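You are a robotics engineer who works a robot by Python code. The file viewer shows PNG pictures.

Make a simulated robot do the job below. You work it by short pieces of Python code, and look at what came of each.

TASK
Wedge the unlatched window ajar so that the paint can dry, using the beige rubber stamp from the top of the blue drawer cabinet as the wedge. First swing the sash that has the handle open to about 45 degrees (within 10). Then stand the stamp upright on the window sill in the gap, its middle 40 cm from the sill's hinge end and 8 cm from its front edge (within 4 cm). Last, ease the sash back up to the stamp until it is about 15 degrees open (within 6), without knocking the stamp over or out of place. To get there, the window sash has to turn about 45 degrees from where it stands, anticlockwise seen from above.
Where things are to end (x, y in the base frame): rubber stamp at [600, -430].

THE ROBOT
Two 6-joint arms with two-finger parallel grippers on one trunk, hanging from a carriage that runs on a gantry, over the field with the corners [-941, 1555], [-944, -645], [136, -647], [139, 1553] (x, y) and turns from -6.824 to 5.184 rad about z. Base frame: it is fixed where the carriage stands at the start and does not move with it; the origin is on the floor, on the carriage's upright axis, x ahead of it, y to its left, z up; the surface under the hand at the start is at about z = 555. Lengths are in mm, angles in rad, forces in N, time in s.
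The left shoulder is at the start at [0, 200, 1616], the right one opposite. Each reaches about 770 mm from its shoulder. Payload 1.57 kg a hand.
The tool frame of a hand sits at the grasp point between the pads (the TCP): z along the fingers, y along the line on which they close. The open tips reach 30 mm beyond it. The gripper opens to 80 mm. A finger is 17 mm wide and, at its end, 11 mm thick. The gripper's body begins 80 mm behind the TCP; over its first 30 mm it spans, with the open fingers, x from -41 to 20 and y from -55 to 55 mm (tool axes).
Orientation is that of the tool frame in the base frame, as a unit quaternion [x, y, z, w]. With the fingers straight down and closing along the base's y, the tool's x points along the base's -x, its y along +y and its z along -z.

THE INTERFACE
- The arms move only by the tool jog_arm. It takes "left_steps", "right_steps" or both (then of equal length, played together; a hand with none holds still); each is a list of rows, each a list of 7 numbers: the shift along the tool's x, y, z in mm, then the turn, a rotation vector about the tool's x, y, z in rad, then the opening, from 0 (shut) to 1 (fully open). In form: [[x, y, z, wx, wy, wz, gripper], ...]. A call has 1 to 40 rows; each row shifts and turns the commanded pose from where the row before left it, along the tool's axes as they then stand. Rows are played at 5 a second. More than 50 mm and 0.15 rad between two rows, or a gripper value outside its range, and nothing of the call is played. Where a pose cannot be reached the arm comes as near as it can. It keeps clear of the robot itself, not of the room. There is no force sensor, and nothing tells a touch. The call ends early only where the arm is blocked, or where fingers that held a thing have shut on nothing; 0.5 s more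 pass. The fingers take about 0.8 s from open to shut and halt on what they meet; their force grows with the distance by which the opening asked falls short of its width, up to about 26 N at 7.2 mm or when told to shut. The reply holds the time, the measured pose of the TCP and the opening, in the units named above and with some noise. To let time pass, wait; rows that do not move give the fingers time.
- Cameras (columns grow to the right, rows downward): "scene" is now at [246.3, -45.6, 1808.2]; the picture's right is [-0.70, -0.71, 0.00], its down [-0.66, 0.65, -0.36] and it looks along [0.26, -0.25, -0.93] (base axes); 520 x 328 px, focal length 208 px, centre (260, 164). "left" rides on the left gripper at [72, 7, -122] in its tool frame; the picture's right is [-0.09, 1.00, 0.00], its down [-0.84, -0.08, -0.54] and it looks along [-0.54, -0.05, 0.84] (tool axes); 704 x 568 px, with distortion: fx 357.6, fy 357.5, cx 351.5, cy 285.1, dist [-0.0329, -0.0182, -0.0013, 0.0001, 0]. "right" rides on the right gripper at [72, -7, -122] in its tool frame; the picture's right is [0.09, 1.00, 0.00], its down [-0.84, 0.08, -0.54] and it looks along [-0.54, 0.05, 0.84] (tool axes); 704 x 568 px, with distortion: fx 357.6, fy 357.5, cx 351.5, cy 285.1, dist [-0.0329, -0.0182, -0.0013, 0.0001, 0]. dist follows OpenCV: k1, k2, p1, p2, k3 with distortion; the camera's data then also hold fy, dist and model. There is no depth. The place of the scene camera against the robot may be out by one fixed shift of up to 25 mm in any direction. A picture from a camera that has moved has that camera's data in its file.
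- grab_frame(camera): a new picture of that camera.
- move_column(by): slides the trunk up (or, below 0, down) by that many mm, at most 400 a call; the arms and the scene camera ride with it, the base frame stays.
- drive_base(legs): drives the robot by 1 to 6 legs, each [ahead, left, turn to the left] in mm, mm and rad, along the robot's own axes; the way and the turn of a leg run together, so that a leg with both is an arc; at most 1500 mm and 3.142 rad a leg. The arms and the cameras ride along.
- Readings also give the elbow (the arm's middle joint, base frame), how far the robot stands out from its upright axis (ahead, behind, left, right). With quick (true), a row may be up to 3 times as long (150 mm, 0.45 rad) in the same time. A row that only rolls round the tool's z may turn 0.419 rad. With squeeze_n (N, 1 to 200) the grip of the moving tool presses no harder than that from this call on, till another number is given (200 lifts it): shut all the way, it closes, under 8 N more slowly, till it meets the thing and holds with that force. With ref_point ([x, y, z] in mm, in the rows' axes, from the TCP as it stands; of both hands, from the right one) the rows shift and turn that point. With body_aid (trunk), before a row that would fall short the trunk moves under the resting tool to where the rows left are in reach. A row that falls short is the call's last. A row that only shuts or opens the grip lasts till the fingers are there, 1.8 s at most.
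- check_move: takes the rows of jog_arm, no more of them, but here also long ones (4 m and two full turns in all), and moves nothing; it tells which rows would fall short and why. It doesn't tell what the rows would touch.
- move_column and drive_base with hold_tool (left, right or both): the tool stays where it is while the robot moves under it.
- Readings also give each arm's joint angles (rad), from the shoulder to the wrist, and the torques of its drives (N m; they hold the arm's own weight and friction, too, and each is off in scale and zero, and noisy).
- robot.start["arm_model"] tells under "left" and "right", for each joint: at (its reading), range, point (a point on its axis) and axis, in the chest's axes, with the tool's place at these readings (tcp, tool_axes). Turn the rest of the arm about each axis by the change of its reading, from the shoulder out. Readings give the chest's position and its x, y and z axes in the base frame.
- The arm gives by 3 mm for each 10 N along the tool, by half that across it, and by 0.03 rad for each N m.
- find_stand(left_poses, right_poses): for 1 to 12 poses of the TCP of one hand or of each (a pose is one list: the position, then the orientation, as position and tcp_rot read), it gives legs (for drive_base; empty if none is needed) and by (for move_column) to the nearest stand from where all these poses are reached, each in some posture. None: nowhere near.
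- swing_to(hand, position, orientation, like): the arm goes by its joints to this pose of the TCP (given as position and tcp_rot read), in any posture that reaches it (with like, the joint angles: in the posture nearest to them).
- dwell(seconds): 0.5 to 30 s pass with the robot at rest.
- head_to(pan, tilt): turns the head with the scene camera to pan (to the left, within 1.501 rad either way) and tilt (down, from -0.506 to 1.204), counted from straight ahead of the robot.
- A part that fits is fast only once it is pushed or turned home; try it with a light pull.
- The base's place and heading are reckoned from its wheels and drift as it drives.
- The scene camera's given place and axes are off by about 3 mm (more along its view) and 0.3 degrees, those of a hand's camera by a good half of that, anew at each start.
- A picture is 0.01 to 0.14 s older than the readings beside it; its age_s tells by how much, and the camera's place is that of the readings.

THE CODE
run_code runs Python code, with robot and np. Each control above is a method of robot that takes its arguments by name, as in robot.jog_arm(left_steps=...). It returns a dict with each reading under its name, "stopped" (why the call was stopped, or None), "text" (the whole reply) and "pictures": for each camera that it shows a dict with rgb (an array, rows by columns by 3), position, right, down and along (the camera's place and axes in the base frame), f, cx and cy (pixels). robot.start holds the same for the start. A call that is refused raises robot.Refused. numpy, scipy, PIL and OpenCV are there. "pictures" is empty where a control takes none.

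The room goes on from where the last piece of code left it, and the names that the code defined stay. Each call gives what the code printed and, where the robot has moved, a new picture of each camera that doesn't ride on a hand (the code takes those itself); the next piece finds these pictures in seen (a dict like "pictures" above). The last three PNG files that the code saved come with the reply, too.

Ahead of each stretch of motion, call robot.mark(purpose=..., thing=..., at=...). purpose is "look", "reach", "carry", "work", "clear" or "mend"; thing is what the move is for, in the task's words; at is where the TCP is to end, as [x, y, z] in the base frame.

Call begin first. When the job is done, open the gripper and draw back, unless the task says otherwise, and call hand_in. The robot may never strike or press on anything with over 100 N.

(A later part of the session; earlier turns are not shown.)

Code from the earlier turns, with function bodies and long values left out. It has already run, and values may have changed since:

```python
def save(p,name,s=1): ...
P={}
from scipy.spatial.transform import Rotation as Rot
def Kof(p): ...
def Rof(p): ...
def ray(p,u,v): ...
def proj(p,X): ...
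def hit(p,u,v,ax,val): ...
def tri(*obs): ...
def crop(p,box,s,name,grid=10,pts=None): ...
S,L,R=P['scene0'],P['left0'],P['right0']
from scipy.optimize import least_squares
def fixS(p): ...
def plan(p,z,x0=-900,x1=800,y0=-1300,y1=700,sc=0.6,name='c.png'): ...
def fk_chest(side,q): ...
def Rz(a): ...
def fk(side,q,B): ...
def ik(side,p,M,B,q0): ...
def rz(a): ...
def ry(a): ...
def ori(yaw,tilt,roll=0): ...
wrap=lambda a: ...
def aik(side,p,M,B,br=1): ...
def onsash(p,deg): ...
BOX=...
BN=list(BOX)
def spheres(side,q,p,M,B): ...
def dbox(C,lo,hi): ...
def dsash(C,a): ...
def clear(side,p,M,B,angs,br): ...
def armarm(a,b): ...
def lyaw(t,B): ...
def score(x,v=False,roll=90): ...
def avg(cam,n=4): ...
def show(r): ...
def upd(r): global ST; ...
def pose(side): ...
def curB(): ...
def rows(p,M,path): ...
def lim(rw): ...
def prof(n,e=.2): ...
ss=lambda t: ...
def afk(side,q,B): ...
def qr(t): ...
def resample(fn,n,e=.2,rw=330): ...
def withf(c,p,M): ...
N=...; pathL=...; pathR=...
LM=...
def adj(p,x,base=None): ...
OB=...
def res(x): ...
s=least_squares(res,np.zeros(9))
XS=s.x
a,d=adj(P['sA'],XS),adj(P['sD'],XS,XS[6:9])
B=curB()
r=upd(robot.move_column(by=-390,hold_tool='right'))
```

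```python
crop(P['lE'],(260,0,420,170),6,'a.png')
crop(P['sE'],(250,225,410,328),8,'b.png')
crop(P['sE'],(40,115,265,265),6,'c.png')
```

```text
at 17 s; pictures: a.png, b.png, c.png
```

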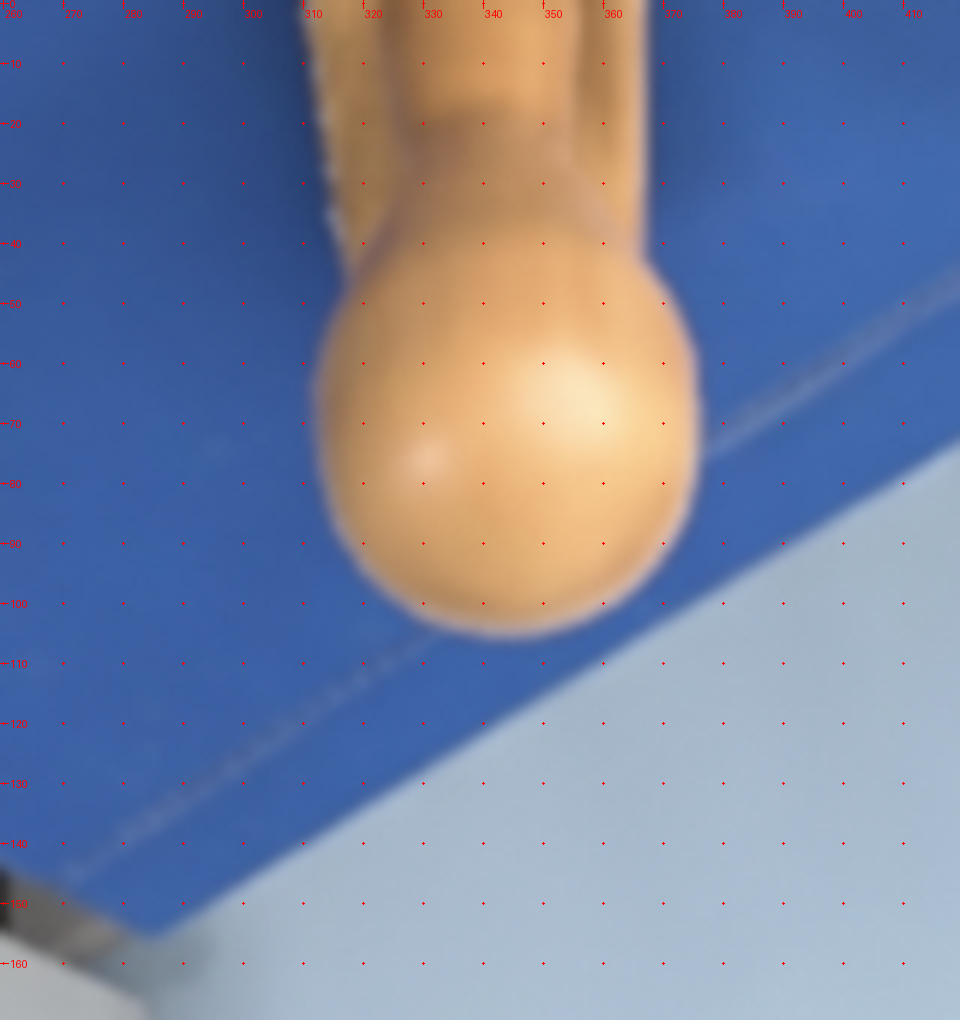

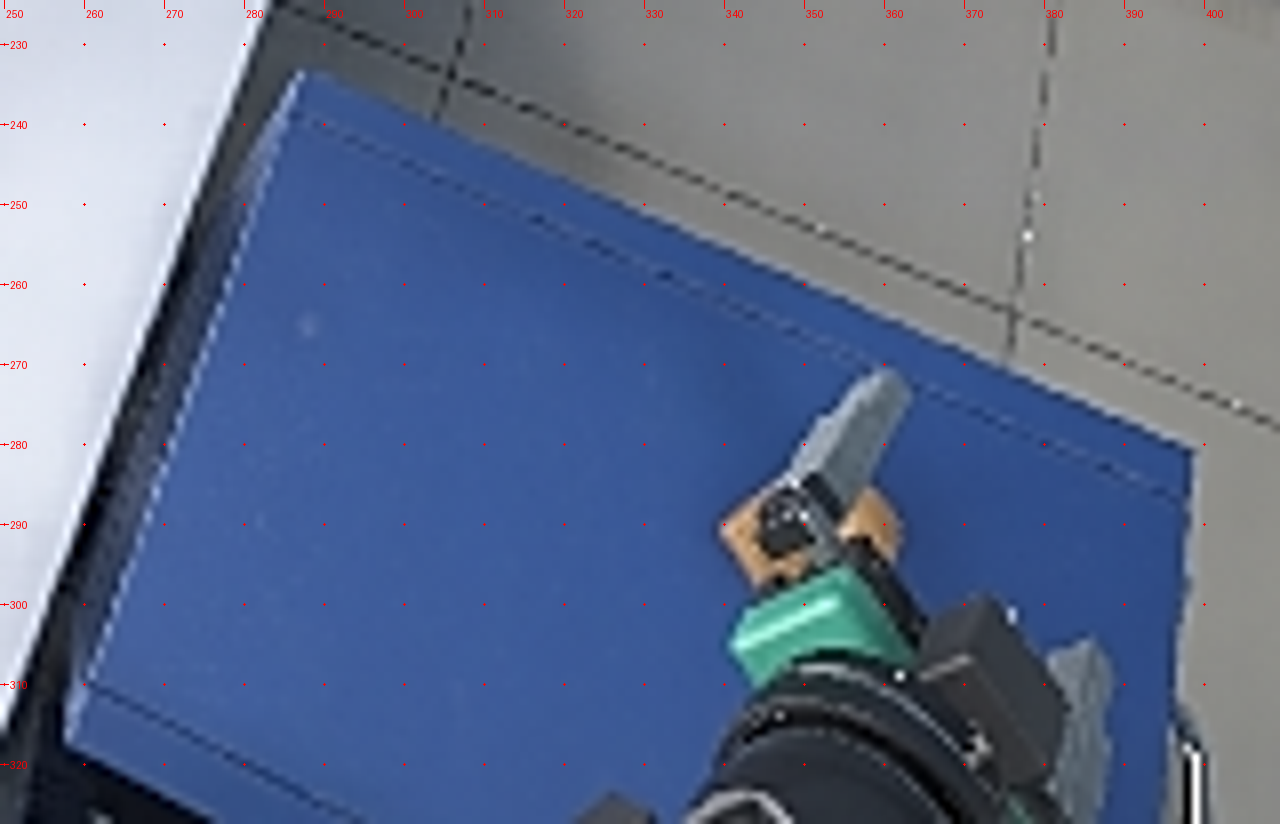

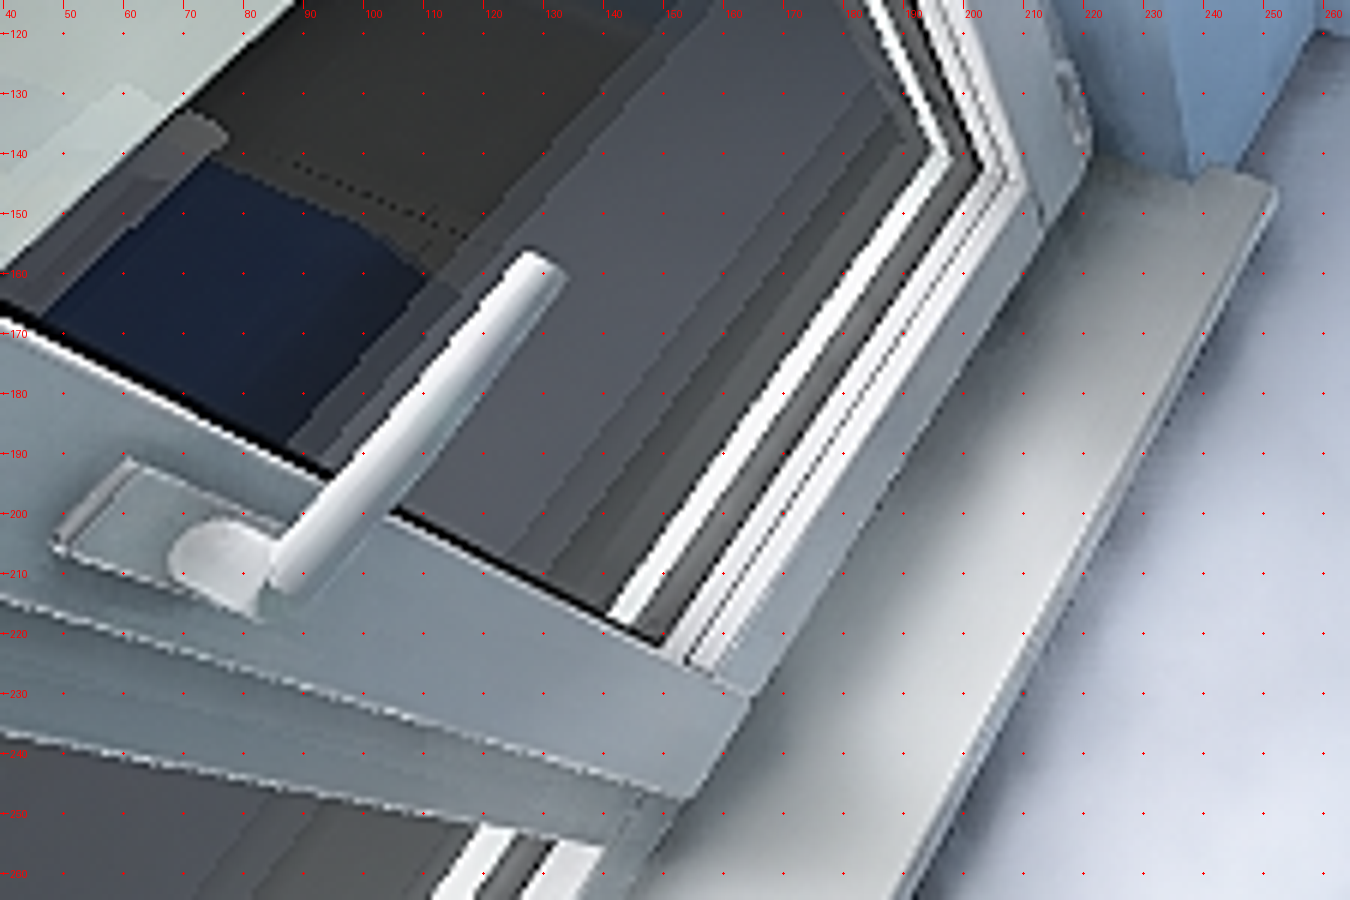

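```python
OBS={
'sashBL':{'rA':(394.5,335.5),'lA':(35,179.5),'sA':(244.3,162.6),'sB':(302.5,204.3),'sD':(188,257.7),'sE':(154,248)},
'shelf':{'rA':(670.5,323.5),'lA':(337.3,101),'sA':(187.5,230)},
'gasketL':{'rA':(648.5,376.5),'lA':(357.5,174.5),'sA':(170,216.5)},
'sillBackL':{'rA':(662.5,348.5),'lA':(389,133.5),'sA':(169.5,228)},
'sillFR':{'rA':(61,233),'lC':(367,116.5),'sA':(316.7,123.5),'sB':(398,218.3),'sD':(253.7,180),'sE':(251.5,145.7)},
'reveal':{'rA':(87,266),'lC':(392,115),'sD':(244,179.7),'sE':(238,145.3)},
'gasketR':{'lC':(456.5,131.5),'sA':(290,110),'sB':(376.5,188),'sD':(219.5,182),'sE':(203.3,143)},
'gasketM':{'rA':(356.3,374.5),'sD':(186.5,240.5),'sE':(150.3,222.5)},
'tip':{'lC':(569,226.8),'rC':(587,81.5),'sA':(271,111.5),'sB':(361,179.8),'sD':(187.3,211.7),'sE':(130.5,159)},
'neck':{'lC':(668.5,185),'rC':(517,224),'sA':(251.3,128.9),'sB':(331,182.9),'sD':(169.5,244),'sE':(86.5,212.5)},
'rose':{'lC':(681,222.5),'rC':(478,186),'sD':(158,234.3),'sE':(62,192.3)},
'hingeT':{'lC':(428.7,168),'rA':(60,361),'sB':(395.5,190),'sD':(229.3,170.5),'sE':(216.7,126)},
'cab1':{'rA':(245,31.5),'sA':(321,185.5),'sD':(279,246.3),'sE':(287,233)},
'cab2':{'rA':(479.5,57.5),'sA':(289.3,219.5),'sE':(257.7,317)},
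'cab3':{'lE':(285,156),'sA':(378.7,236.5),'sE':(398.8,280.7)},
'knob':{'lE':(343.8,70),'sA':(350.3,227),'sD':(322.7,286.7),'sE':(356.8,291)},
'sc':{'sA':(340.6,225.7),'sD':(312.6,286.6),'sE':(339.3,290.3)},
'sock':{'sA':(292.5,232),'rA':(697,22)},
}
PRE={'sA','sB','sC','lA','rA','lC','rC'}
def cam(k,x):
    p=P[k];q=dict(p);Rm=Rof(p);i={'s':0,'l':6,'r':12}[k[0]]
    pos=np.array(p['position'])+Rm@x[i:i+3]+(x[18:21] if k[0]=='s' else 0);Rm=Rm@Rot.from_rotvec(x[i+3:i+6]/1000).as_matrix()
    if k in PRE: Z=rz(x[23]/1000);pos=Z@pos+[x[21],x[22],0];Rm=Z@Rm
    q['position']=pos;q['right'],q['down'],q['along']=Rm.T;return q
def bundle(v=True):
    global XB,PT
    names=list(OBS);X0=np.concatenate([tri(*[(P[k],*uv) for k,uv in OBS[n].items()])[0] for n in names])
    sig=np.array([3,3,5,5,5,5]+[1.7,1.7,2.5,3,3,3]*2+[12,12,12,4,4,5])
    def res(y):
        cs={k:cam(k,y) for k in {k for o in OBS.values() for k in o}};o=[]
        for i,n in enumerate(names):
            for k,uv in OBS[n].items(): o+=list((proj(cs[k],y[24+3*i:27+3*i])[0]-uv)/(.5 if k[0]=='s' else .7))
        return np.r_[o,y[:24]/sig]
    s=least_squares(res,np.r_[np.zeros(24),X0],loss='soft_l1');XB=s.x[:24]
    sd=np.sqrt(np.diag(np.linalg.inv(s.jac.T@s.jac)))
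    PT={n:s.x[24+3*i:27+3*i] for i,n in enumerate(names)}
    if v:
        print(XB.round(1),np.std(s.fun))
        for i,n in enumerate(names): print(n,PT[n].round(1),sd[24+3*i:27+3*i].round(1))
bundle()
C=lambda k:cam(k,XB)
o,w1=ray(C('lE'),311.5,69);o,w2=ray(C('lE'),376.2,69);print('knob dia',np.linalg.norm(w1-w2)*np.linalg.norm(PT['knob']-o))
```

```text
[ -2.6   0.6   3.2 -10.2   1.9  -0.   -2.    0.1   0.4   0.4   2.3   0.9  -0.9  -0.3   0.4  -1.5  -1.1   1.1  16.5  -1.   -0.6   1.7  -1.3   0.6] 0.6413577695942626
sashBL [ 642.7 -290.9  659.6] [2.  1.9 2.1]
shelf [576.3 182.7 660.3] [2.9 2.  2.5]
gasketL [691.9 200.5 671.6] [3.3 2.3 2.6]
sillBackL [663.5 252.1 621.9] [3.3 2.4 2.9]
sillFR [ 519.  -831.9  620.6] [2.9 4.7 5.4]
reveal [ 577.5 -809.3  619.1] [3.6 4.8 5.7]
gasketR [ 677.4 -708.3  716.3] [3.7 4.  5.1]
gasketM [ 669.4 -355.5  727.6] [4.  2.3 4.5]
tip [ 600.7 -443.5 1056.9] [2.1 1.8 1.4]
neck [ 597.6 -323.  1057.7] [2.  1.8 1.3]
rose [ 634.2 -335.9 1090.2] [2.1 1.9 1.3]
hingeT [ 635.  -769.1  777.8] [3.1 3.5 3.5]
cab1 [ 235.3 -532.   596.2] [ 2.   4.4 17. ]
cab2 [ 236.1 -247.7  618.7] [1.9 2.3 6.8]
cab3 [-163.7 -526.5  618.3] [3.6 2.9 3.2]
knob [ -11.5 -433.3  682.3] [2.7 2.6 3.6]
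sc [  19.2 -418.8  631.3] [ 3.9  2.5 11.9]
sock [ 197.  -177.7  854.7] [2.  2.7 3. ]
knob dia 31.32496347948999
at 17 s; pictures: none, as the robot has not moved
```

```python
from scipy.spatial.transform import Slerp
def line(p0,M0,p1,M1,n,g,e=.3):
    sl=Slerp([0,1],Rot.from_matrix([M0,M1]));return [(p0+(p1-p0)*t,sl(min(t,1)).as_matrix(),g) for t in prof(n,e)]
B=curB();KN=PT['knob'].copy();TAU=38
BOX['socket']=([163,-180,0],[232,-88,857]);BOX['block']=([249,-151,0],[290,-116,797]);BOX['table']=([-330,-207,0],[250,700,752]);BOX['rail']=([225,-207,0],[251,700,825])
BL=np.array([BOX[k][0] for k in BN],float);BH=np.array([BOX[k][1] for k in BN],float)
Mg=ori(lyaw(KN,B),TAU);pg=KN-7*Mg[:,2]
path=line(*pose('left'),pg,Mg,7,1.)
for p,M,g in path:
    c=clear('left',p,M,B,[0],-1);print(p.round(),c['q'],round(c['d']),round(c['room']),c['what'])
rw=rows(*pose('left'),path);ck=robot.check_move(left_steps=rw)['text'];print(lim(rw),ck);assert 'every row' in ck
robot.mark(purpose='reach',thing='beige rubber stamp',at=[float(v) for v in pg])
r=upd(robot.jog_arm(left_steps=rw));show(r);print(pg)
P['lF']=avg('left');save(P['lF'],'a.png',1.5);print(proj(C('lF'),KN))
crop(P['lF'],(270,80,440,340),4,'b.png',pts=proj(C('lF'),KN))
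```

```text
[  -7. -426.  779.] [-1.134  0.318  0.     1.354  0.001 -0.898 -0.001] 463 35 ('socket', 4)
[  -7. -427.  763.] [-1.134  0.336  0.     1.271  0.001 -0.853 -0.001] 474 37 ('socket', 4)
[  -7. -428.  746.] [-1.134  0.361  0.     1.17   0.001 -0.798 -0.001] 487 38 ('socket', 5)
[  -8. -428.  728.] [-1.134  0.394  0.     1.055  0.001 -0.737 -0.001] 500 37 ('socket', 5)
[  -8. -429.  710.] [-1.134  0.437  0.     0.918  0.    -0.665 -0.   ] 513 37 ('socket', 5)
[  -9. -430.  694.] [-1.134  0.49   0.     0.764  0.    -0.583 -0.   ] 525 40 ('socket', 5)
[  -9. -430.  688.] [-1.134  0.519  0.     0.686  0.    -0.541  0.   ] 530 43 ('socket', 5)
(7, np.float64(17.7), np.float64(0.021)) every row is in reach
None t: 18.7
left_position: [-8.7, -430.5, 685.4]
left_tcp_rot: [0.843, 0.427, -0.292, 0.146]
left_gripper_width: 79.8
left_joint angles: [-1.133, 0.52, 0.0, 0.677, 0.003, -0.532, -0.002]
left_joint torques: [-0.03, 10.67, -0.39, 3.5, -0.1, 0.7, 0.15]
left_elbow: [196.5, -148.3, 982.7]
right_position: [-24.7, -675.7, 1211.7]
right_tcp_rot: [-0.258, 0.659, -0.659, 0.256]
right_gripper_width: 80.1
right_joint angles: [0.888, 0.67, 0.0, 2.068, -1.977, 1.405, 1.199]
right_joint torques: [0.06, 10.41, 0.89, 3.02, 0.24, -0.71, -0.03]
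right_elbow: [-129.1, -395.5, 1008.5]
left joints allow a turn about the tool's z of: [2.967, -2.967]
trunk travel left (down, up): [-226.0, 410.0]
robot x, y, heading: [126.9, -100.4, -1.072]
stands out: [462.0, 94.0, 286.0, 534.0]
chest position: [126.5, -102.0, 1227.0]
chest axes: [[0.4809, -0.8768, 0.0], [0.8768, 0.4809, 0.0001], [0.0, -0.0001, 1.0]]
head pan, tilt: [-0.099, 1.058]
[  -8.924 -429.795  687.812]
[[357.437 269.474]]
at 19 s; pictures: scene, a.png, b.png
```

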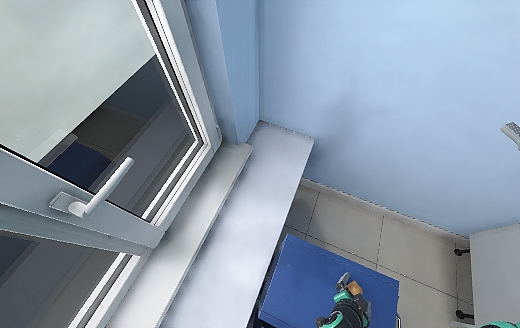

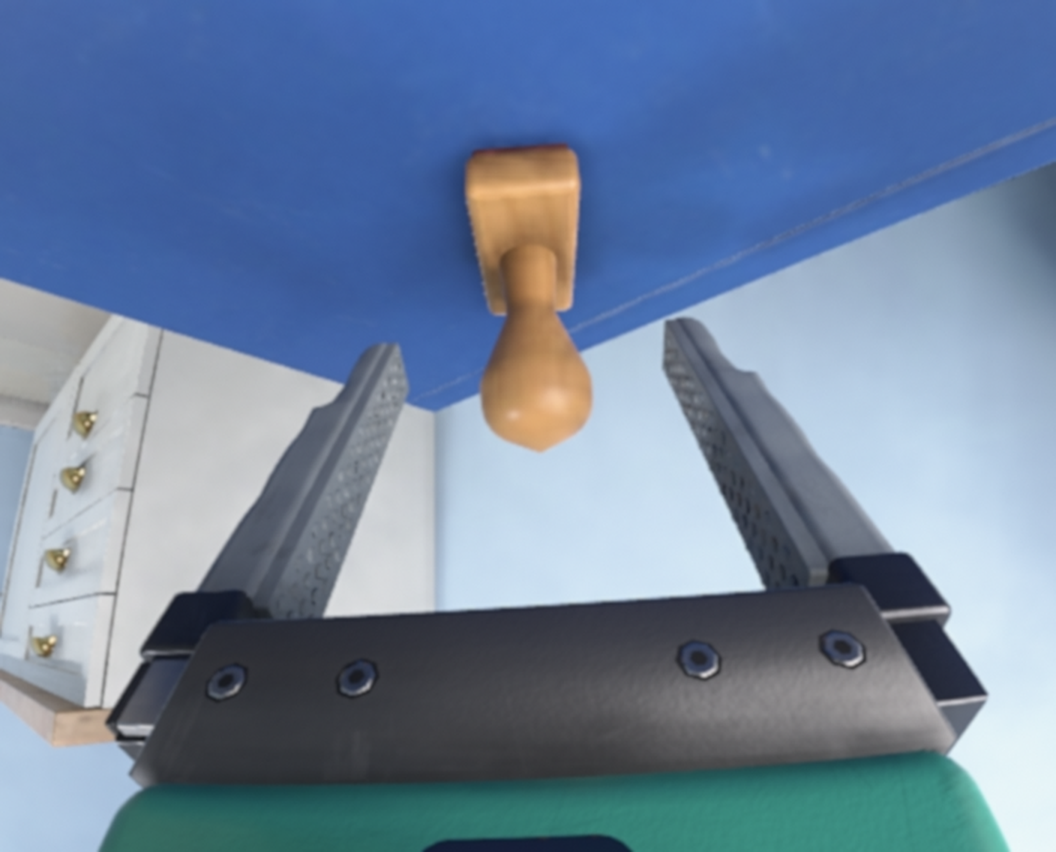

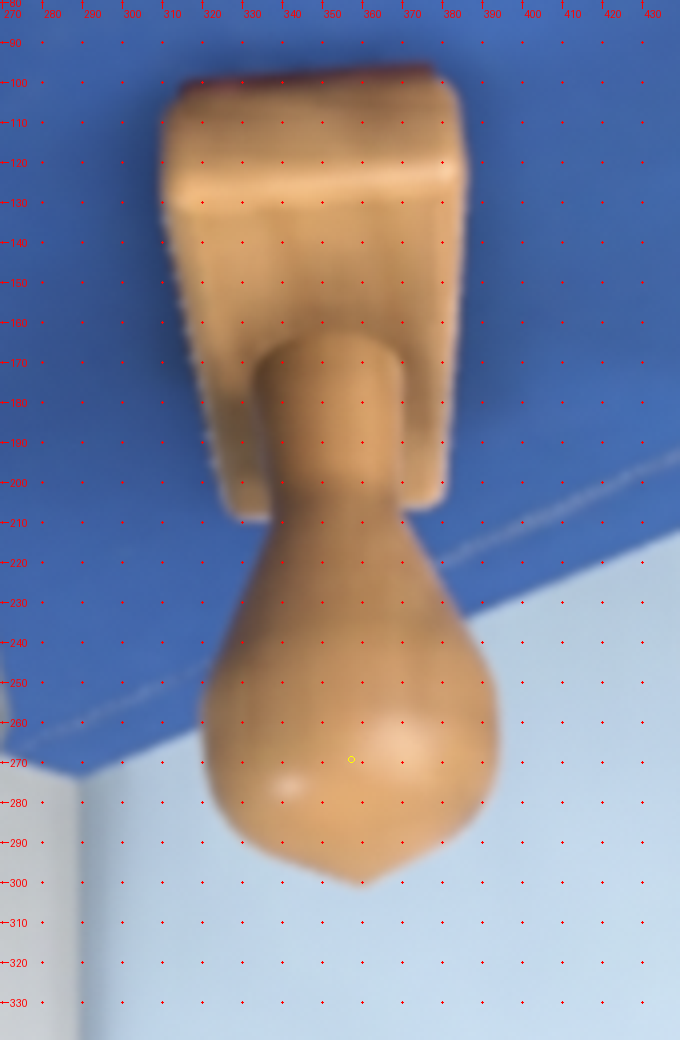

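```python
OBS['knob']['lF']=(357.2,264.5);OBS['cab3']['lF']=(289.7,274.3);OBS['sc']['lF']=(385.5,122)
bundle()
p,M=pose('left');print('knob in tool',M.T@(PT['knob']-p),tri((C('lE'),343.8,70),(C('lF'),357.2,264.5)),tri((C('lE'),285,156),(C('lF'),289.7,274.3)))
o,w1=ray(C('lF'),319.8,265);o,w2=ray(C('lF'),394.7,263);print('knob dia',np.linalg.norm(w1-w2)*np.linalg.norm(PT['knob']-o))
print('base bottom',hit(C('lF'),346,97.3,2,618),'top corners',[hit(C('lF'),u,v,2,639) for u,v in [(310,128),(386,122),(325,210),(381,206)]])
```

```text
[ -2.8  -0.    4.4 -10.1   1.6  -1.   -2.3  -0.   -0.2   0.2   2.2   1.2  -1.3  -0.3  -0.2  -1.2  -0.7   0.8  14.5  -0.8   1.    0.9  -1.7   0.3] 0.6417882829671687
sashBL [ 641.3 -291.6  660. ] [1.8 1.8 2. ]
shelf [574.8 182.  660.8] [2.7 1.9 2.5]
gasketL [690.3 199.7 672.2] [3.1 2.2 2.5]
sillBackL [661.9 251.3 622.5] [3.1 2.2 2.9]
sillFR [ 518.6 -833.9  619.3] [2.9 4.4 5.3]
reveal [ 577.3 -811.2  617.9] [3.5 4.5 5.5]
gasketR [ 677.2 -709.7  715.5] [3.7 4.  5.1]
gasketM [ 668.4 -356.1  727.7] [3.9 2.2 4.5]
tip [ 600.1 -444.3 1056.9] [2.  1.8 1.4]
neck [ 596.9 -323.5 1057.6] [1.9 1.8 1.3]
rose [ 633.7 -336.4 1090.2] [2.1 1.9 1.3]
hingeT [ 634.6 -770.5  777.3] [3.1 3.3 3.5]
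cab1 [ 234.  -533.   595.7] [ 1.8  4.3 17. ]
cab2 [ 234.8 -248.8  620.2] [1.7 2.2 6.8]
cab3 [-167.5 -529.4  614.6] [2.3 2.2 1.9]
knob [ -13.7 -435.7  678.6] [1.4 1.7 1.4]
sc [  17.4 -420.   632.4] [1.8 2.2 2.6]
sock [ 195.7 -178.7  855.4] [1.9 2.7 3. ]
knob in tool [-1.443 -0.946  9.747] (array([ -13.687, -435.753,  678.58 ]), [0.1, 0.1]) (array([-169.287, -530.894,  613.487]), [0.0, 0.0])
knob dia 32.036307606811285
base bottom [   5.729 -410.971  618.   ] top corners [array([  -1.024, -396.845,  639.   ]), array([  21.092, -413.974,  639.   ]), array([ -37.098, -441.804,  639.   ]), array([ -14.222, -459.719,  639.   ])]
at 19 s; pictures: none, as the robot has not moved
```

```python
r=upd(robot.jog_arm(left_steps=[[0,0,0,0,0,0,0.]]));print(r['stopped'],r['left_position'],r['left_tcp_rot'],r['left_gripper_width'])
P['lG']=avg('left');crop(P['lG'],(270,80,440,340),4,'b.png')
pG,MG=pose('left');B=curB()
HG=np.array([635,-770,0.])
ls=np.array(B[:3])+rz(B[3])@[0,199.6,0];b0=lyaw(pG,B);r0=np.linalg.norm((pG-ls)[:2])
def lcarry(t):
    be=b0+(-37-b0)*np.interp(t,[0,.04,.1,.2,1],[0,.003,.03,.13,1]);rad=r0+(305-r0)*ss((t-.35)/.65)
    z=pG[2]+48*np.sin(min(t/.13,1)*np.pi/2)
    p=ls+rz(np.radians(be))@[rad,0,0];p[2]=z
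    return p,ori(be,TAU+6*ss((t-.4)/.4))
PSI=-3;HND=np.array([598.2,-372,1057.2]);MH=ori(PSI,90,-90);pH=HND-4*MH[:,2]
for a in (0,10,20,30,40,45,47):
    c=clear('right',onsash(pH,a),rz(np.radians(a))@MH,B,[a],1);print(a,c['q'],round(c['d']),round(c['room']),round(c['sash']))
qa=aik('right',*pose('right'),B,1)[0];pPre=pH-62*MH[:,2];qb=aik('right',pPre,MH,B,1)[0];print(qa,qb)
N=26
pathL=[(*lcarry(t),0.) for t in resample(lcarry,N)]
pathR=[(*afk('right',qa+(qb-qa)*t,B),1.) for t in np.r_[0,0,prof(N-2,.3)]]
for a,b in zip(pathL,pathR):
    ca=withf(clear('left',a[0],a[1],B,[0],-1),a[0],a[1]);cb=withf(clear('right',b[0],b[1],B,[0],1),b[0],b[1])
    print(a[0].round(),b[0].round(),'aa',round(armarm(ca,cb)),'L',round(ca['room']),ca['what'],round(ca['m'],2),'R',round(cb['room']))
print(clear('left',*pathL[-1][:2],B,range(0,46,5),-1)['sash'])
```

```text
None [-8.9, -430.7, 685.5] [0.843, 0.427, -0.292, 0.146] 30.1
0 [-0.699  0.675  0.     1.231 -2.357  0.457  0.84 ] 479 124 104
10 [-0.521  0.543  0.     1.479 -2.073  0.788  0.662] 445 122 104
20 [-0.312  0.52   0.     1.52  -1.823  1.114  0.528] 438 146 104
30 [-0.117  0.604  0.     1.366 -1.628  1.435  0.403] 461 190 104
40 [ 0.034  0.814  0.     0.956 -1.535  1.745  0.203] 509 259 104
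45 [ 0.089  1.068  0.     0.418 -1.599  1.889 -0.089] 540 300 104
Traceback (most recent call last):
  File "code29", line 14, in <module>
    c=clear('right',onsash(pH,a),rz(np.radians(a))@MH,B,[a],1);print(a,c['q'],round(c['d']),round(c['room']),round(c['sash']))
                                                                       ~^^^^^
TypeError: 'NoneType' object is not subscriptable
at 20 s; pictures: scene, b.png
```

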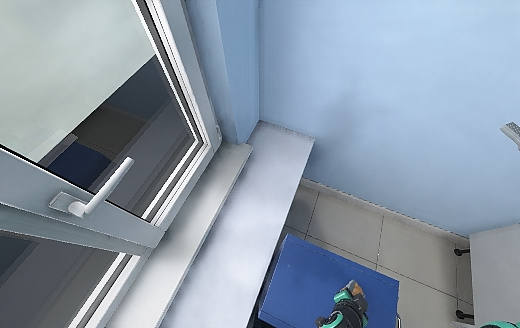

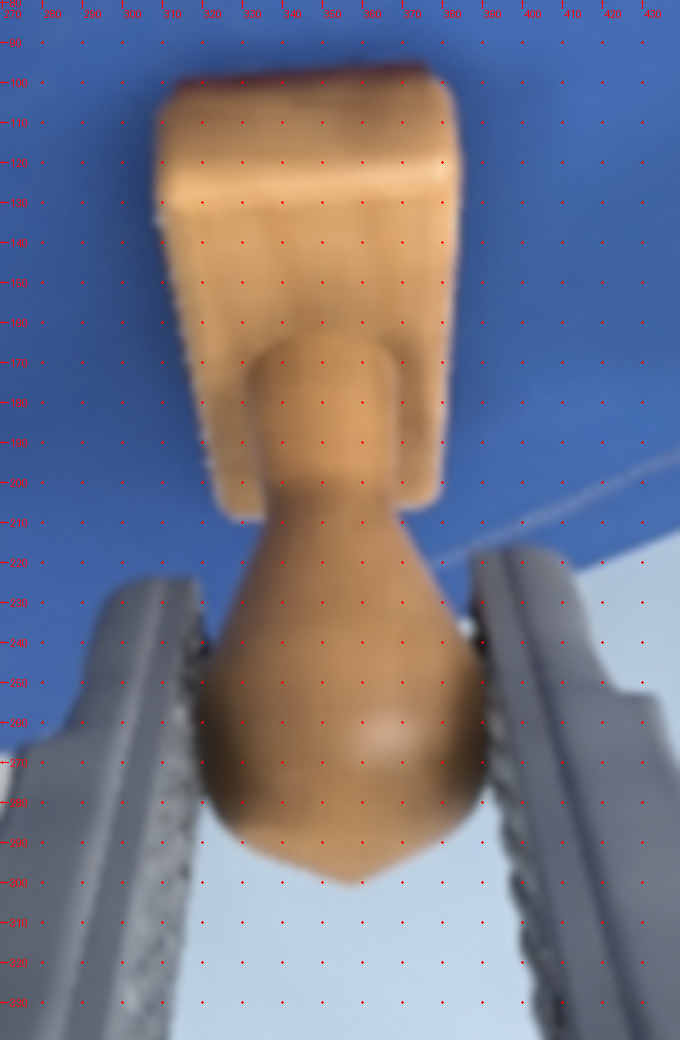

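```python
PSI=-7.5;HND=np.array([598.2,-368,1057.2]);MH=ori(PSI,90,-90);pH=HND-3*MH[:,2]
for a in (0,10,20,30,40,45,47):
    c=clear('right',onsash(pH,a),rz(np.radians(a))@MH,B,[a],1)
    if c: print(a,c['q'],round(c['d']),round(c['room']),round(c['sash']))
qa=aik('right',*pose('right'),B,1)[0];pPre=pH-62*MH[:,2];qb=aik('right',pPre,MH,B,1)[0];print(qa,qb)
N=26
pathL=[(*lcarry(t),0.) for t in resample(lcarry,N)]
pathR=[(*afk('right',qa+(qb-qa)*t,B),1.) for t in np.r_[0,0,prof(N-2,.3)]]
for a,b in zip(pathL,pathR):
    ca=withf(clear('left',a[0],a[1],B,[0],-1),a[0],a[1]);cb=withf(clear('right',b[0],b[1],B,[0],1),b[0],b[1])
    print(a[0].round(),b[0].round(),'aa',round(armarm(ca,cb)),'L',round(ca['room']),ca['what'],round(ca['m'],2),'R',round(cb['room']))
print(clear('left',*pathL[-1][:2],B,range(0,46,5),-1)['sash'])
```

```text
0 [-0.747  0.656  0.     1.267 -2.631  0.399  1.095] 475 115 102
10 [-0.566  0.503  0.     1.549 -2.222  0.712  0.789] 434 111 102
20 [-0.344  0.462  0.     1.622 -1.913  1.034  0.609] 422 134 102
30 [-0.128  0.531  0.     1.5   -1.678  1.359  0.472] 442 174 102
40 [ 0.039  0.715  0.     1.153 -1.54   1.671  0.299] 489 237 102
45 [ 0.1    0.877  0.     0.827 -1.537  1.821  0.137] 520 284 102
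47 [ 0.12   0.983  0.     0.604 -1.566  1.878  0.017] 534 310 102
[ 0.892  0.666  0.     2.066 -1.976  1.403  1.194] [-0.717  0.452  0.     1.64  -2.717  0.562  1.205]
[  -8. -431.  691.] [ -25. -676. 1212.] aa 149 L 43 ('socket', 5) 0.4 R 261
[  -7. -432.  706.] [ -25. -676. 1212.] aa 141 L 42 ('socket', 5) 0.29 R 261
[   5. -441.  725.] [ -21. -677. 1211.] aa 137 L 44 ('socket', 5) 0.19 R 261
[  29. -456.  733.] [ -12. -680. 1210.] aa 141 L 46 ('socket', 5) 0.14 R 261
[  60. -473.  734.] [   5. -684. 1208.] aa 150 L 48 ('socket', 5) 0.14 R 261
[  92. -488.  734.] [  27. -689. 1204.] aa 158 L 50 ('socket', 5) 0.14 R 261
[ 125. -501.  734.] [  55. -693. 1200.] aa 165 L 52 ('socket', 4) 0.14 R 260
[ 158. -512.  734.] [  86. -696. 1194.] aa 171 L 54 ('socket', 4) 0.14 R 258
[ 193. -521.  734.] [ 120. -696. 1188.] aa 177 L 57 ('socket', 4) 0.14 R 256
[ 228. -526.  734.] [ 155. -693. 1181.] aa 184 L 60 ('socket', 4) 0.14 R 252
[ 263. -525.  734.] [ 191. -687. 1173.] aa 193 L 62 ('socket', 4) 0.13 R 247
[ 298. -518.  734.] [ 226. -677. 1164.] aa 202 L 63 ('socket', 4) 0.11 R 239
[ 331. -505.  734.] [ 261. -665. 1156.] aa 210 L 62 ('socket', 4) 0.09 R 225
[ 362. -488.  734.] [ 296. -649. 1147.] aa 218 L 61 ('socket', 4) 0.08 R 210
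[ 390. -467.  734.] [ 329. -630. 1137.] aa 224 L 58 ('socket', 4) 0.08 R 196
[ 415. -442.  734.] [ 361. -608. 1128.] aa 229 L 56 ('socket', 4) 0.08 R 182
[ 438. -415.  734.] [ 392. -583. 1118.] aa 233 L 57 ('socket', 4) 0.09 R 167
[ 458. -386.  734.] [ 421. -555. 1109.] aa 234 L 56 ('rail', 4) 0.1 R 154
[ 475. -355.  734.] [ 448. -524. 1099.] aa 232 L 51 ('rail', 4) 0.11 R 140
[ 490. -322.  734.] [ 472. -491. 1089.] aa 228 L 47 ('rail', 4) 0.13 R 127
[ 502. -289.  734.] [ 492. -457. 1080.] aa 220 L 45 ('rail', 4) 0.14 R 116
[ 514. -257.  734.] [ 508. -426. 1072.] aa 213 L 46 ('rail', 4) 0.16 R 106
[ 524. -228.  734.] [ 520. -399. 1066.] aa 206 L 49 ('rail', 4) 0.17 R 98
[ 535. -206.  734.] [ 528. -377. 1061.] aa 199 L 51 ('rail', 4) 0.18 R 93
[ 542. -194.  734.] [ 532. -364. 1058.] aa 194 L 51 ('rail', 4) 0.18 R 90
[ 545. -190.  734.] [ 534. -360. 1057.] aa 192 L 52 ('rail', 4) 0.18 R 89
97.91025552185715
at 20 s; pictures: none, as the robot has not moved
```

```python
rL=rows(*pose('left'),pathL);rR=rows(*pose('right'),pathR);print(lim(rL),lim(rR))
ck=robot.check_move(left_steps=rL,right_steps=rR)['text'];print(ck);assert 'every row' in ck
robot.mark(purpose='carry',thing='beige rubber stamp',at=[float(v) for v in pathL[-1][0]])
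r=upd(robot.jog_arm(left_steps=rL,right_steps=rR));show(r);print(pathL[-1][0],pPre)
P['lH']=avg('left');P['rH']=avg('right');P['sH']=avg('scene')
save(P['lH'],'a.png',1.5);save(P['rH'],'b.png',1.5)
print(proj(C('rH'),[PT['tip'],PT['neck'],PT['rose']]))
crop(P['rH'],(290,40,420,340),4,'c.png',pts=proj(C('rH'),[PT['tip'],PT['neck'],PT['rose']]))
```

```text
(26, np.float64(35.4), np.float64(0.086)) (26, np.float64(42.1), np.float64(0.045))
every row is in reach
None t: 25.5
left_position: [545.4, -187.3, 737.2]
left_tcp_rot: [0.291, 0.879, -0.117, 0.36]
left_gripper_width: 30.0
left_joint angles: [0.417, -0.407, 0.0, 1.96, -0.016, -0.778, 0.017]
left_joint torques: [-0.04, 1.94, -0.33, 3.96, -0.14, 0.89, 0.18]
left_elbow: [229.2, 48.4, 935.4]
right_position: [535.0, -356.1, 1057.6]
right_tcp_rot: [0.466, -0.532, 0.532, -0.466]
right_gripper_width: 80.1
right_joint angles: [-0.723, 0.454, 0.0, 1.642, -2.73, 0.564, 1.216]
right_joint torques: [0.51, 10.69, 0.67, 5.15, 0.08, -0.72, -0.05]
right_elbow: [101.0, -252.1, 970.4]
left joints allow a turn about the tool's z of: [2.967, -2.967]
right joints allow a turn about the tool's z of: [1.745, -4.189]
trunk travel left (down, up): [-226.0, 410.0]
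robot x, y, heading: [126.9, -100.4, -1.072]
stands out: [445.0, 145.0, 359.0, 289.0]
chest position: [126.4, -102.0, 1227.0]
chest axes: [[0.4809, -0.8768, 0.0], [0.8768, 0.4809, 0.0], [0.0, 0.0, 1.0]]
head pan, tilt: [-0.099, 1.058]
[ 544.989 -189.568  733.5  ] [ 533.756 -359.516 1057.2  ]
[[372.01   40.996]
 [347.945 281.751]
 [300.349 236.811]]
at 25 s; pictures: scene, a.png, b.png, c.png
```

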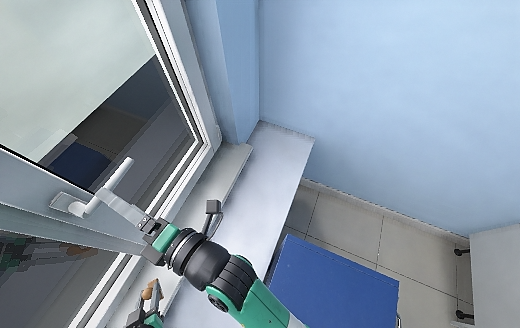

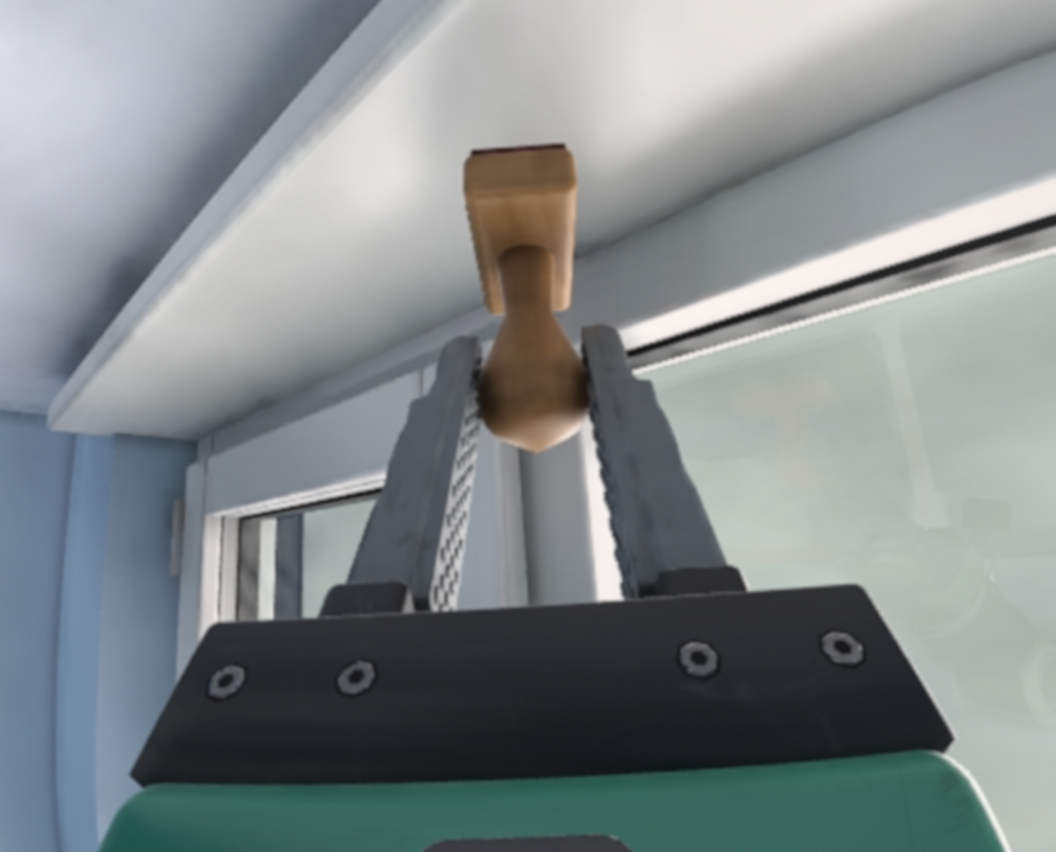

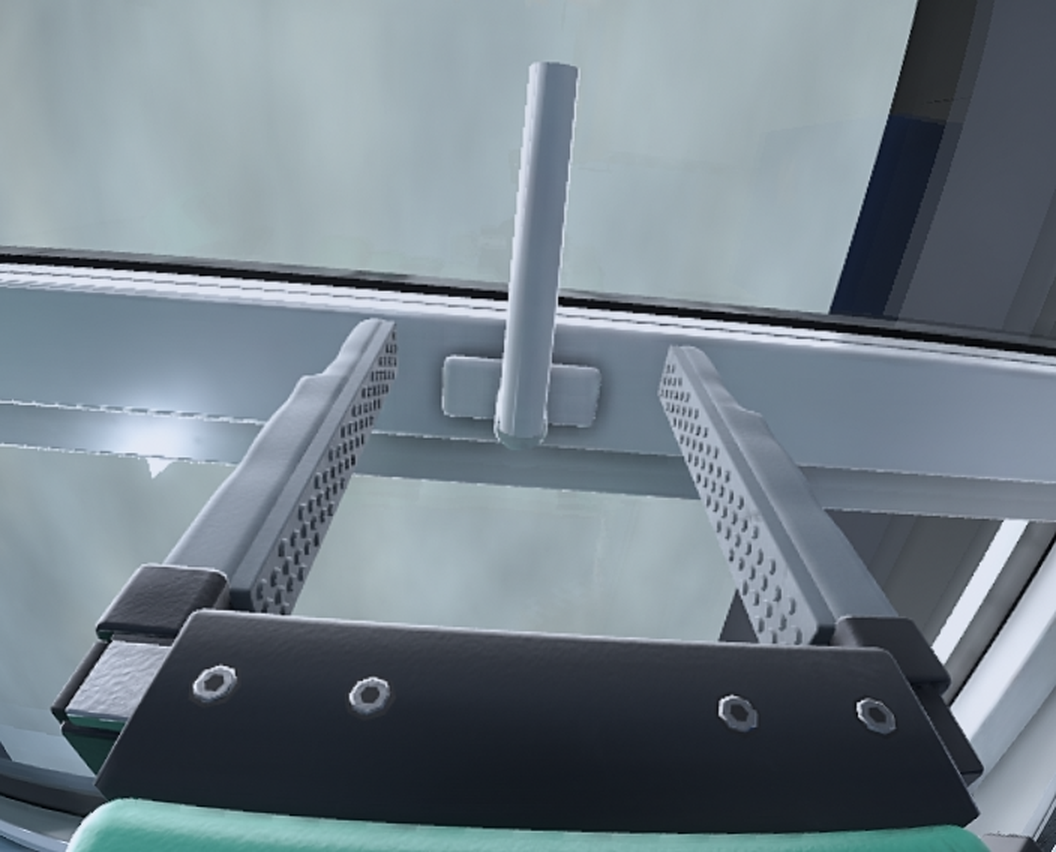

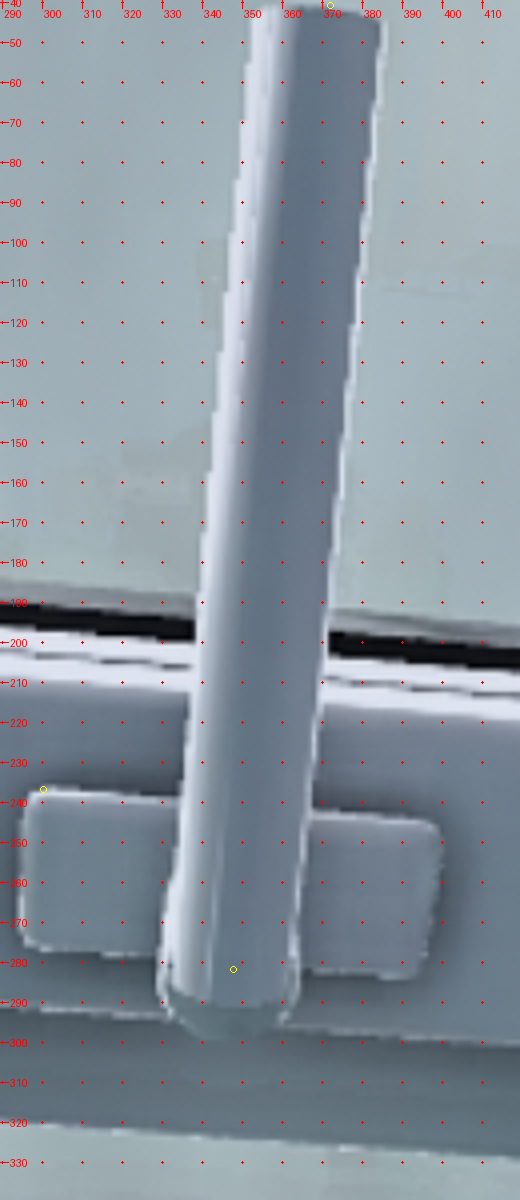

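```python
crop(P['lH'],(15,250,185,400),7,'a.png',pts=proj(C('lH'),[PT[k] for k in ('sillFR','reveal','gasketR','hingeT')]))
crop(P['rD'],(520,275,660,375),8,'b.png',pts=proj(C('rD'),[PT[k] for k in ('sillFR','reveal','gasketR','hingeT')]))
crop(P['lH'],(60,0,420,260),3.3,'c.png',grid=20,pts=proj(C('lH'),[[517,y,622] for y in range(-600,-100,30)]+[[661,y,622] for y in range(-600,-100,30)]))
```

```text
at 25 s; pictures: a.png, b.png, c.png
```

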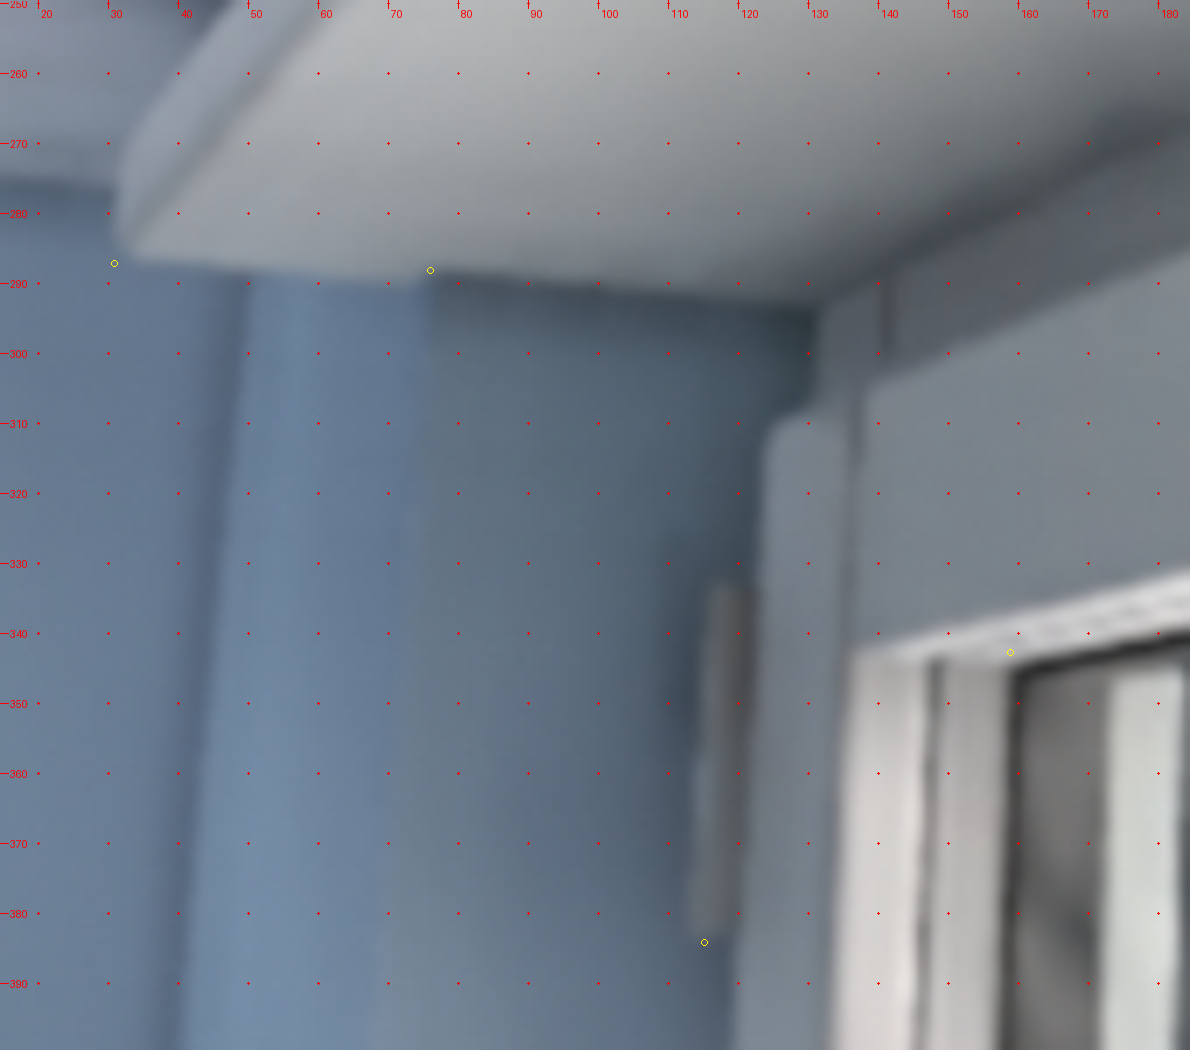

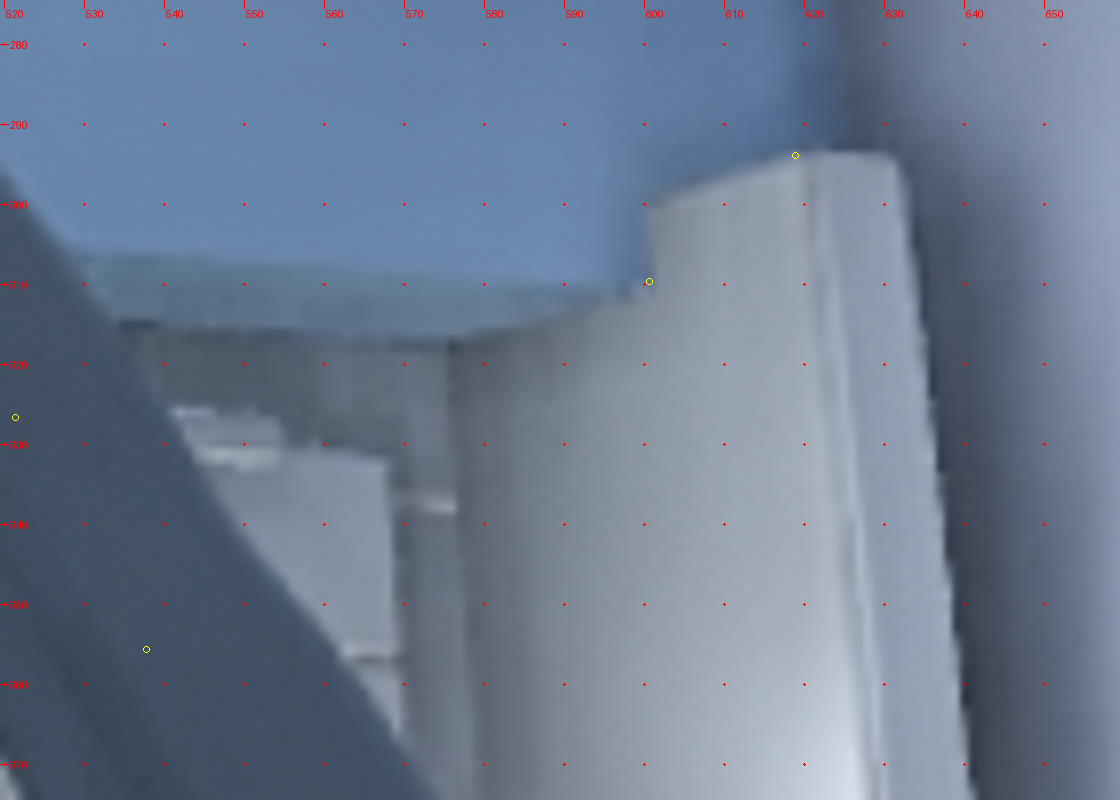

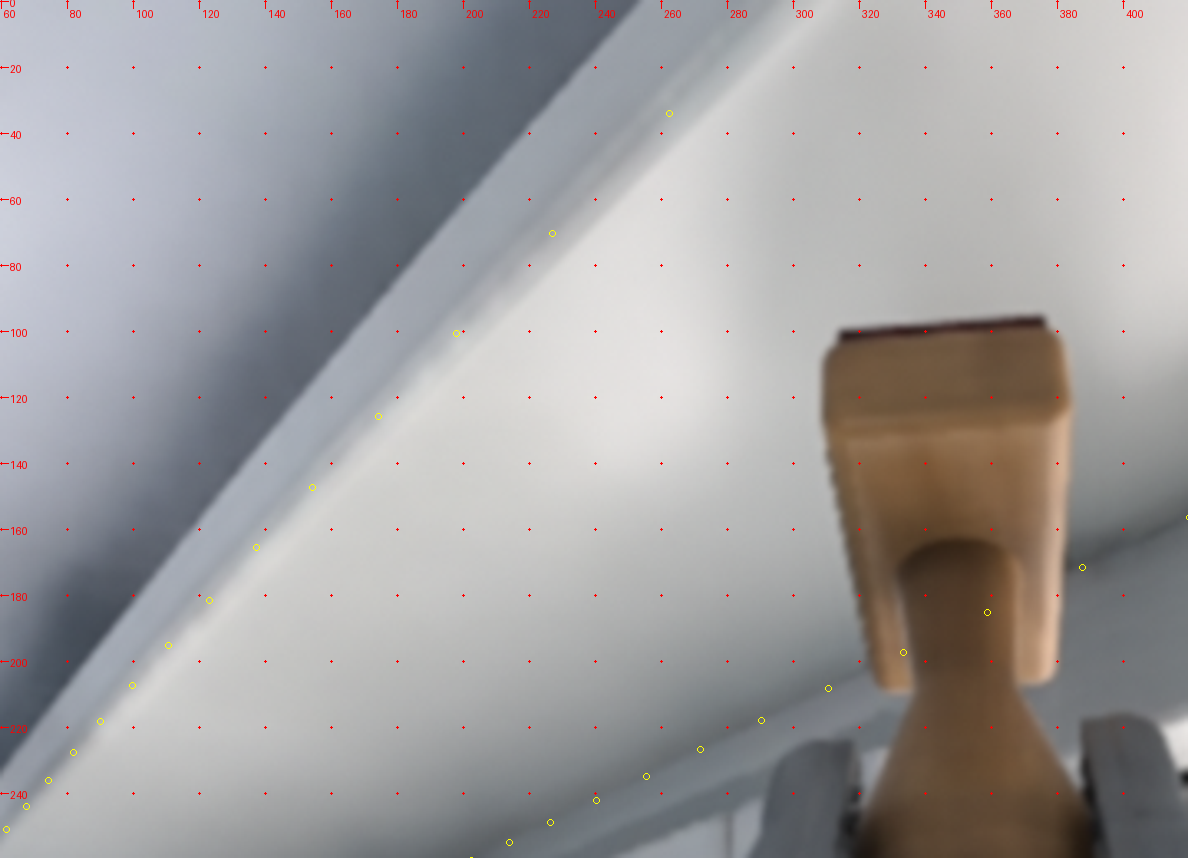

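```python
OBS['sillFR'].update(lH=(32.5,286.3),rD=(620,293.5));OBS['reveal'].update(lH=(76,288.3),rD=(600.7,310.5))
OBS['hingeT']['lH']=(116.3,383.3);OBS['gasketR']['lH']=(159,344.5)
OBS['hingeB']={'lH':(119.5,332.5),'rD':(554,330),'rA':(92,326),'lC':(425.3,137.5)}
OBS['sillBackR']={'lH':(131.3,293.3),'rD':(575.7,317.7),'rA':(100.5,308)}
OBS['tip']['rH']=(369.3,43.3);OBS['rose']['rH']=(298,238.5)
bundle()
c=C('rH');print([hit(c,u,v,0,599) for u,v in [(368,60),(361.3,130),(356,190)]])
```

```text
[-2.5  0.2  2.3 -9.9  1.5 -1.6 -2.3  0.2 -0.4  0.5  2.2  1.3 -0.6 -0.3  1.2 -0.8 -1.3  0.9 15.7 -0.7 -1.2  0.4 -1.3  1.4] 0.6503113209424626
sashBL [ 641.  -290.4  659.9] [1.7 1.1 2. ]
shelf [574.6 183.1 659.7] [2.2 1.4 2.2]
gasketL [690.3 201.  671. ] [2.6 1.7 2.2]
sillBackL [662.  252.7 621.1] [2.6 1.7 2.5]
sillFR [ 520.3 -834.6  616.8] [1.7 1.6 1.9]
reveal [ 577.1 -809.   618.6] [1.8 1.6 1.8]
gasketR [ 676.  -706.5  718.5] [1.9 2.1 1.7]
gasketM [ 669.1 -354.7  726.1] [3.8 1.8 4.3]
tip [ 599.6 -442.6 1057.3] [1.5 1.  1. ]
neck [ 596.8 -322.2 1057.6] [1.5 1.  1.1]
rose [ 633.2 -335.2 1090.6] [1.4 0.9 1. ]
hingeT [ 635.7 -769.4  776. ] [1.8 1.6 1.5]
cab1 [ 234.4 -531.9  594.7] [ 1.5  4.3 17. ]
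cab2 [ 235.1 -247.8  619.8] [1.4 1.8 6.8]
cab3 [-166.6 -528.6  615.2] [2.2 2.  1.8]
knob [ -13.4 -435.4  679. ] [1.3 1.5 1.2]
sc [  18.1 -418.9  633.6] [1.7 2.  2.4]
sock [ 196.1 -177.6  854.4] [1.4 2.4 3. ]
hingeB [ 637.2 -770.6  695.6] [2.1 2.  2.1]
sillBackR [ 663.6 -809.2  618.1] [2.2 2.3 2.2]
[array([ 599.   , -435.671, 1057.253]), array([ 599.   , -405.401, 1057.324]), array([ 599.   , -376.068, 1057.171])]
at 25 s; pictures: none, as the robot has not moved
```

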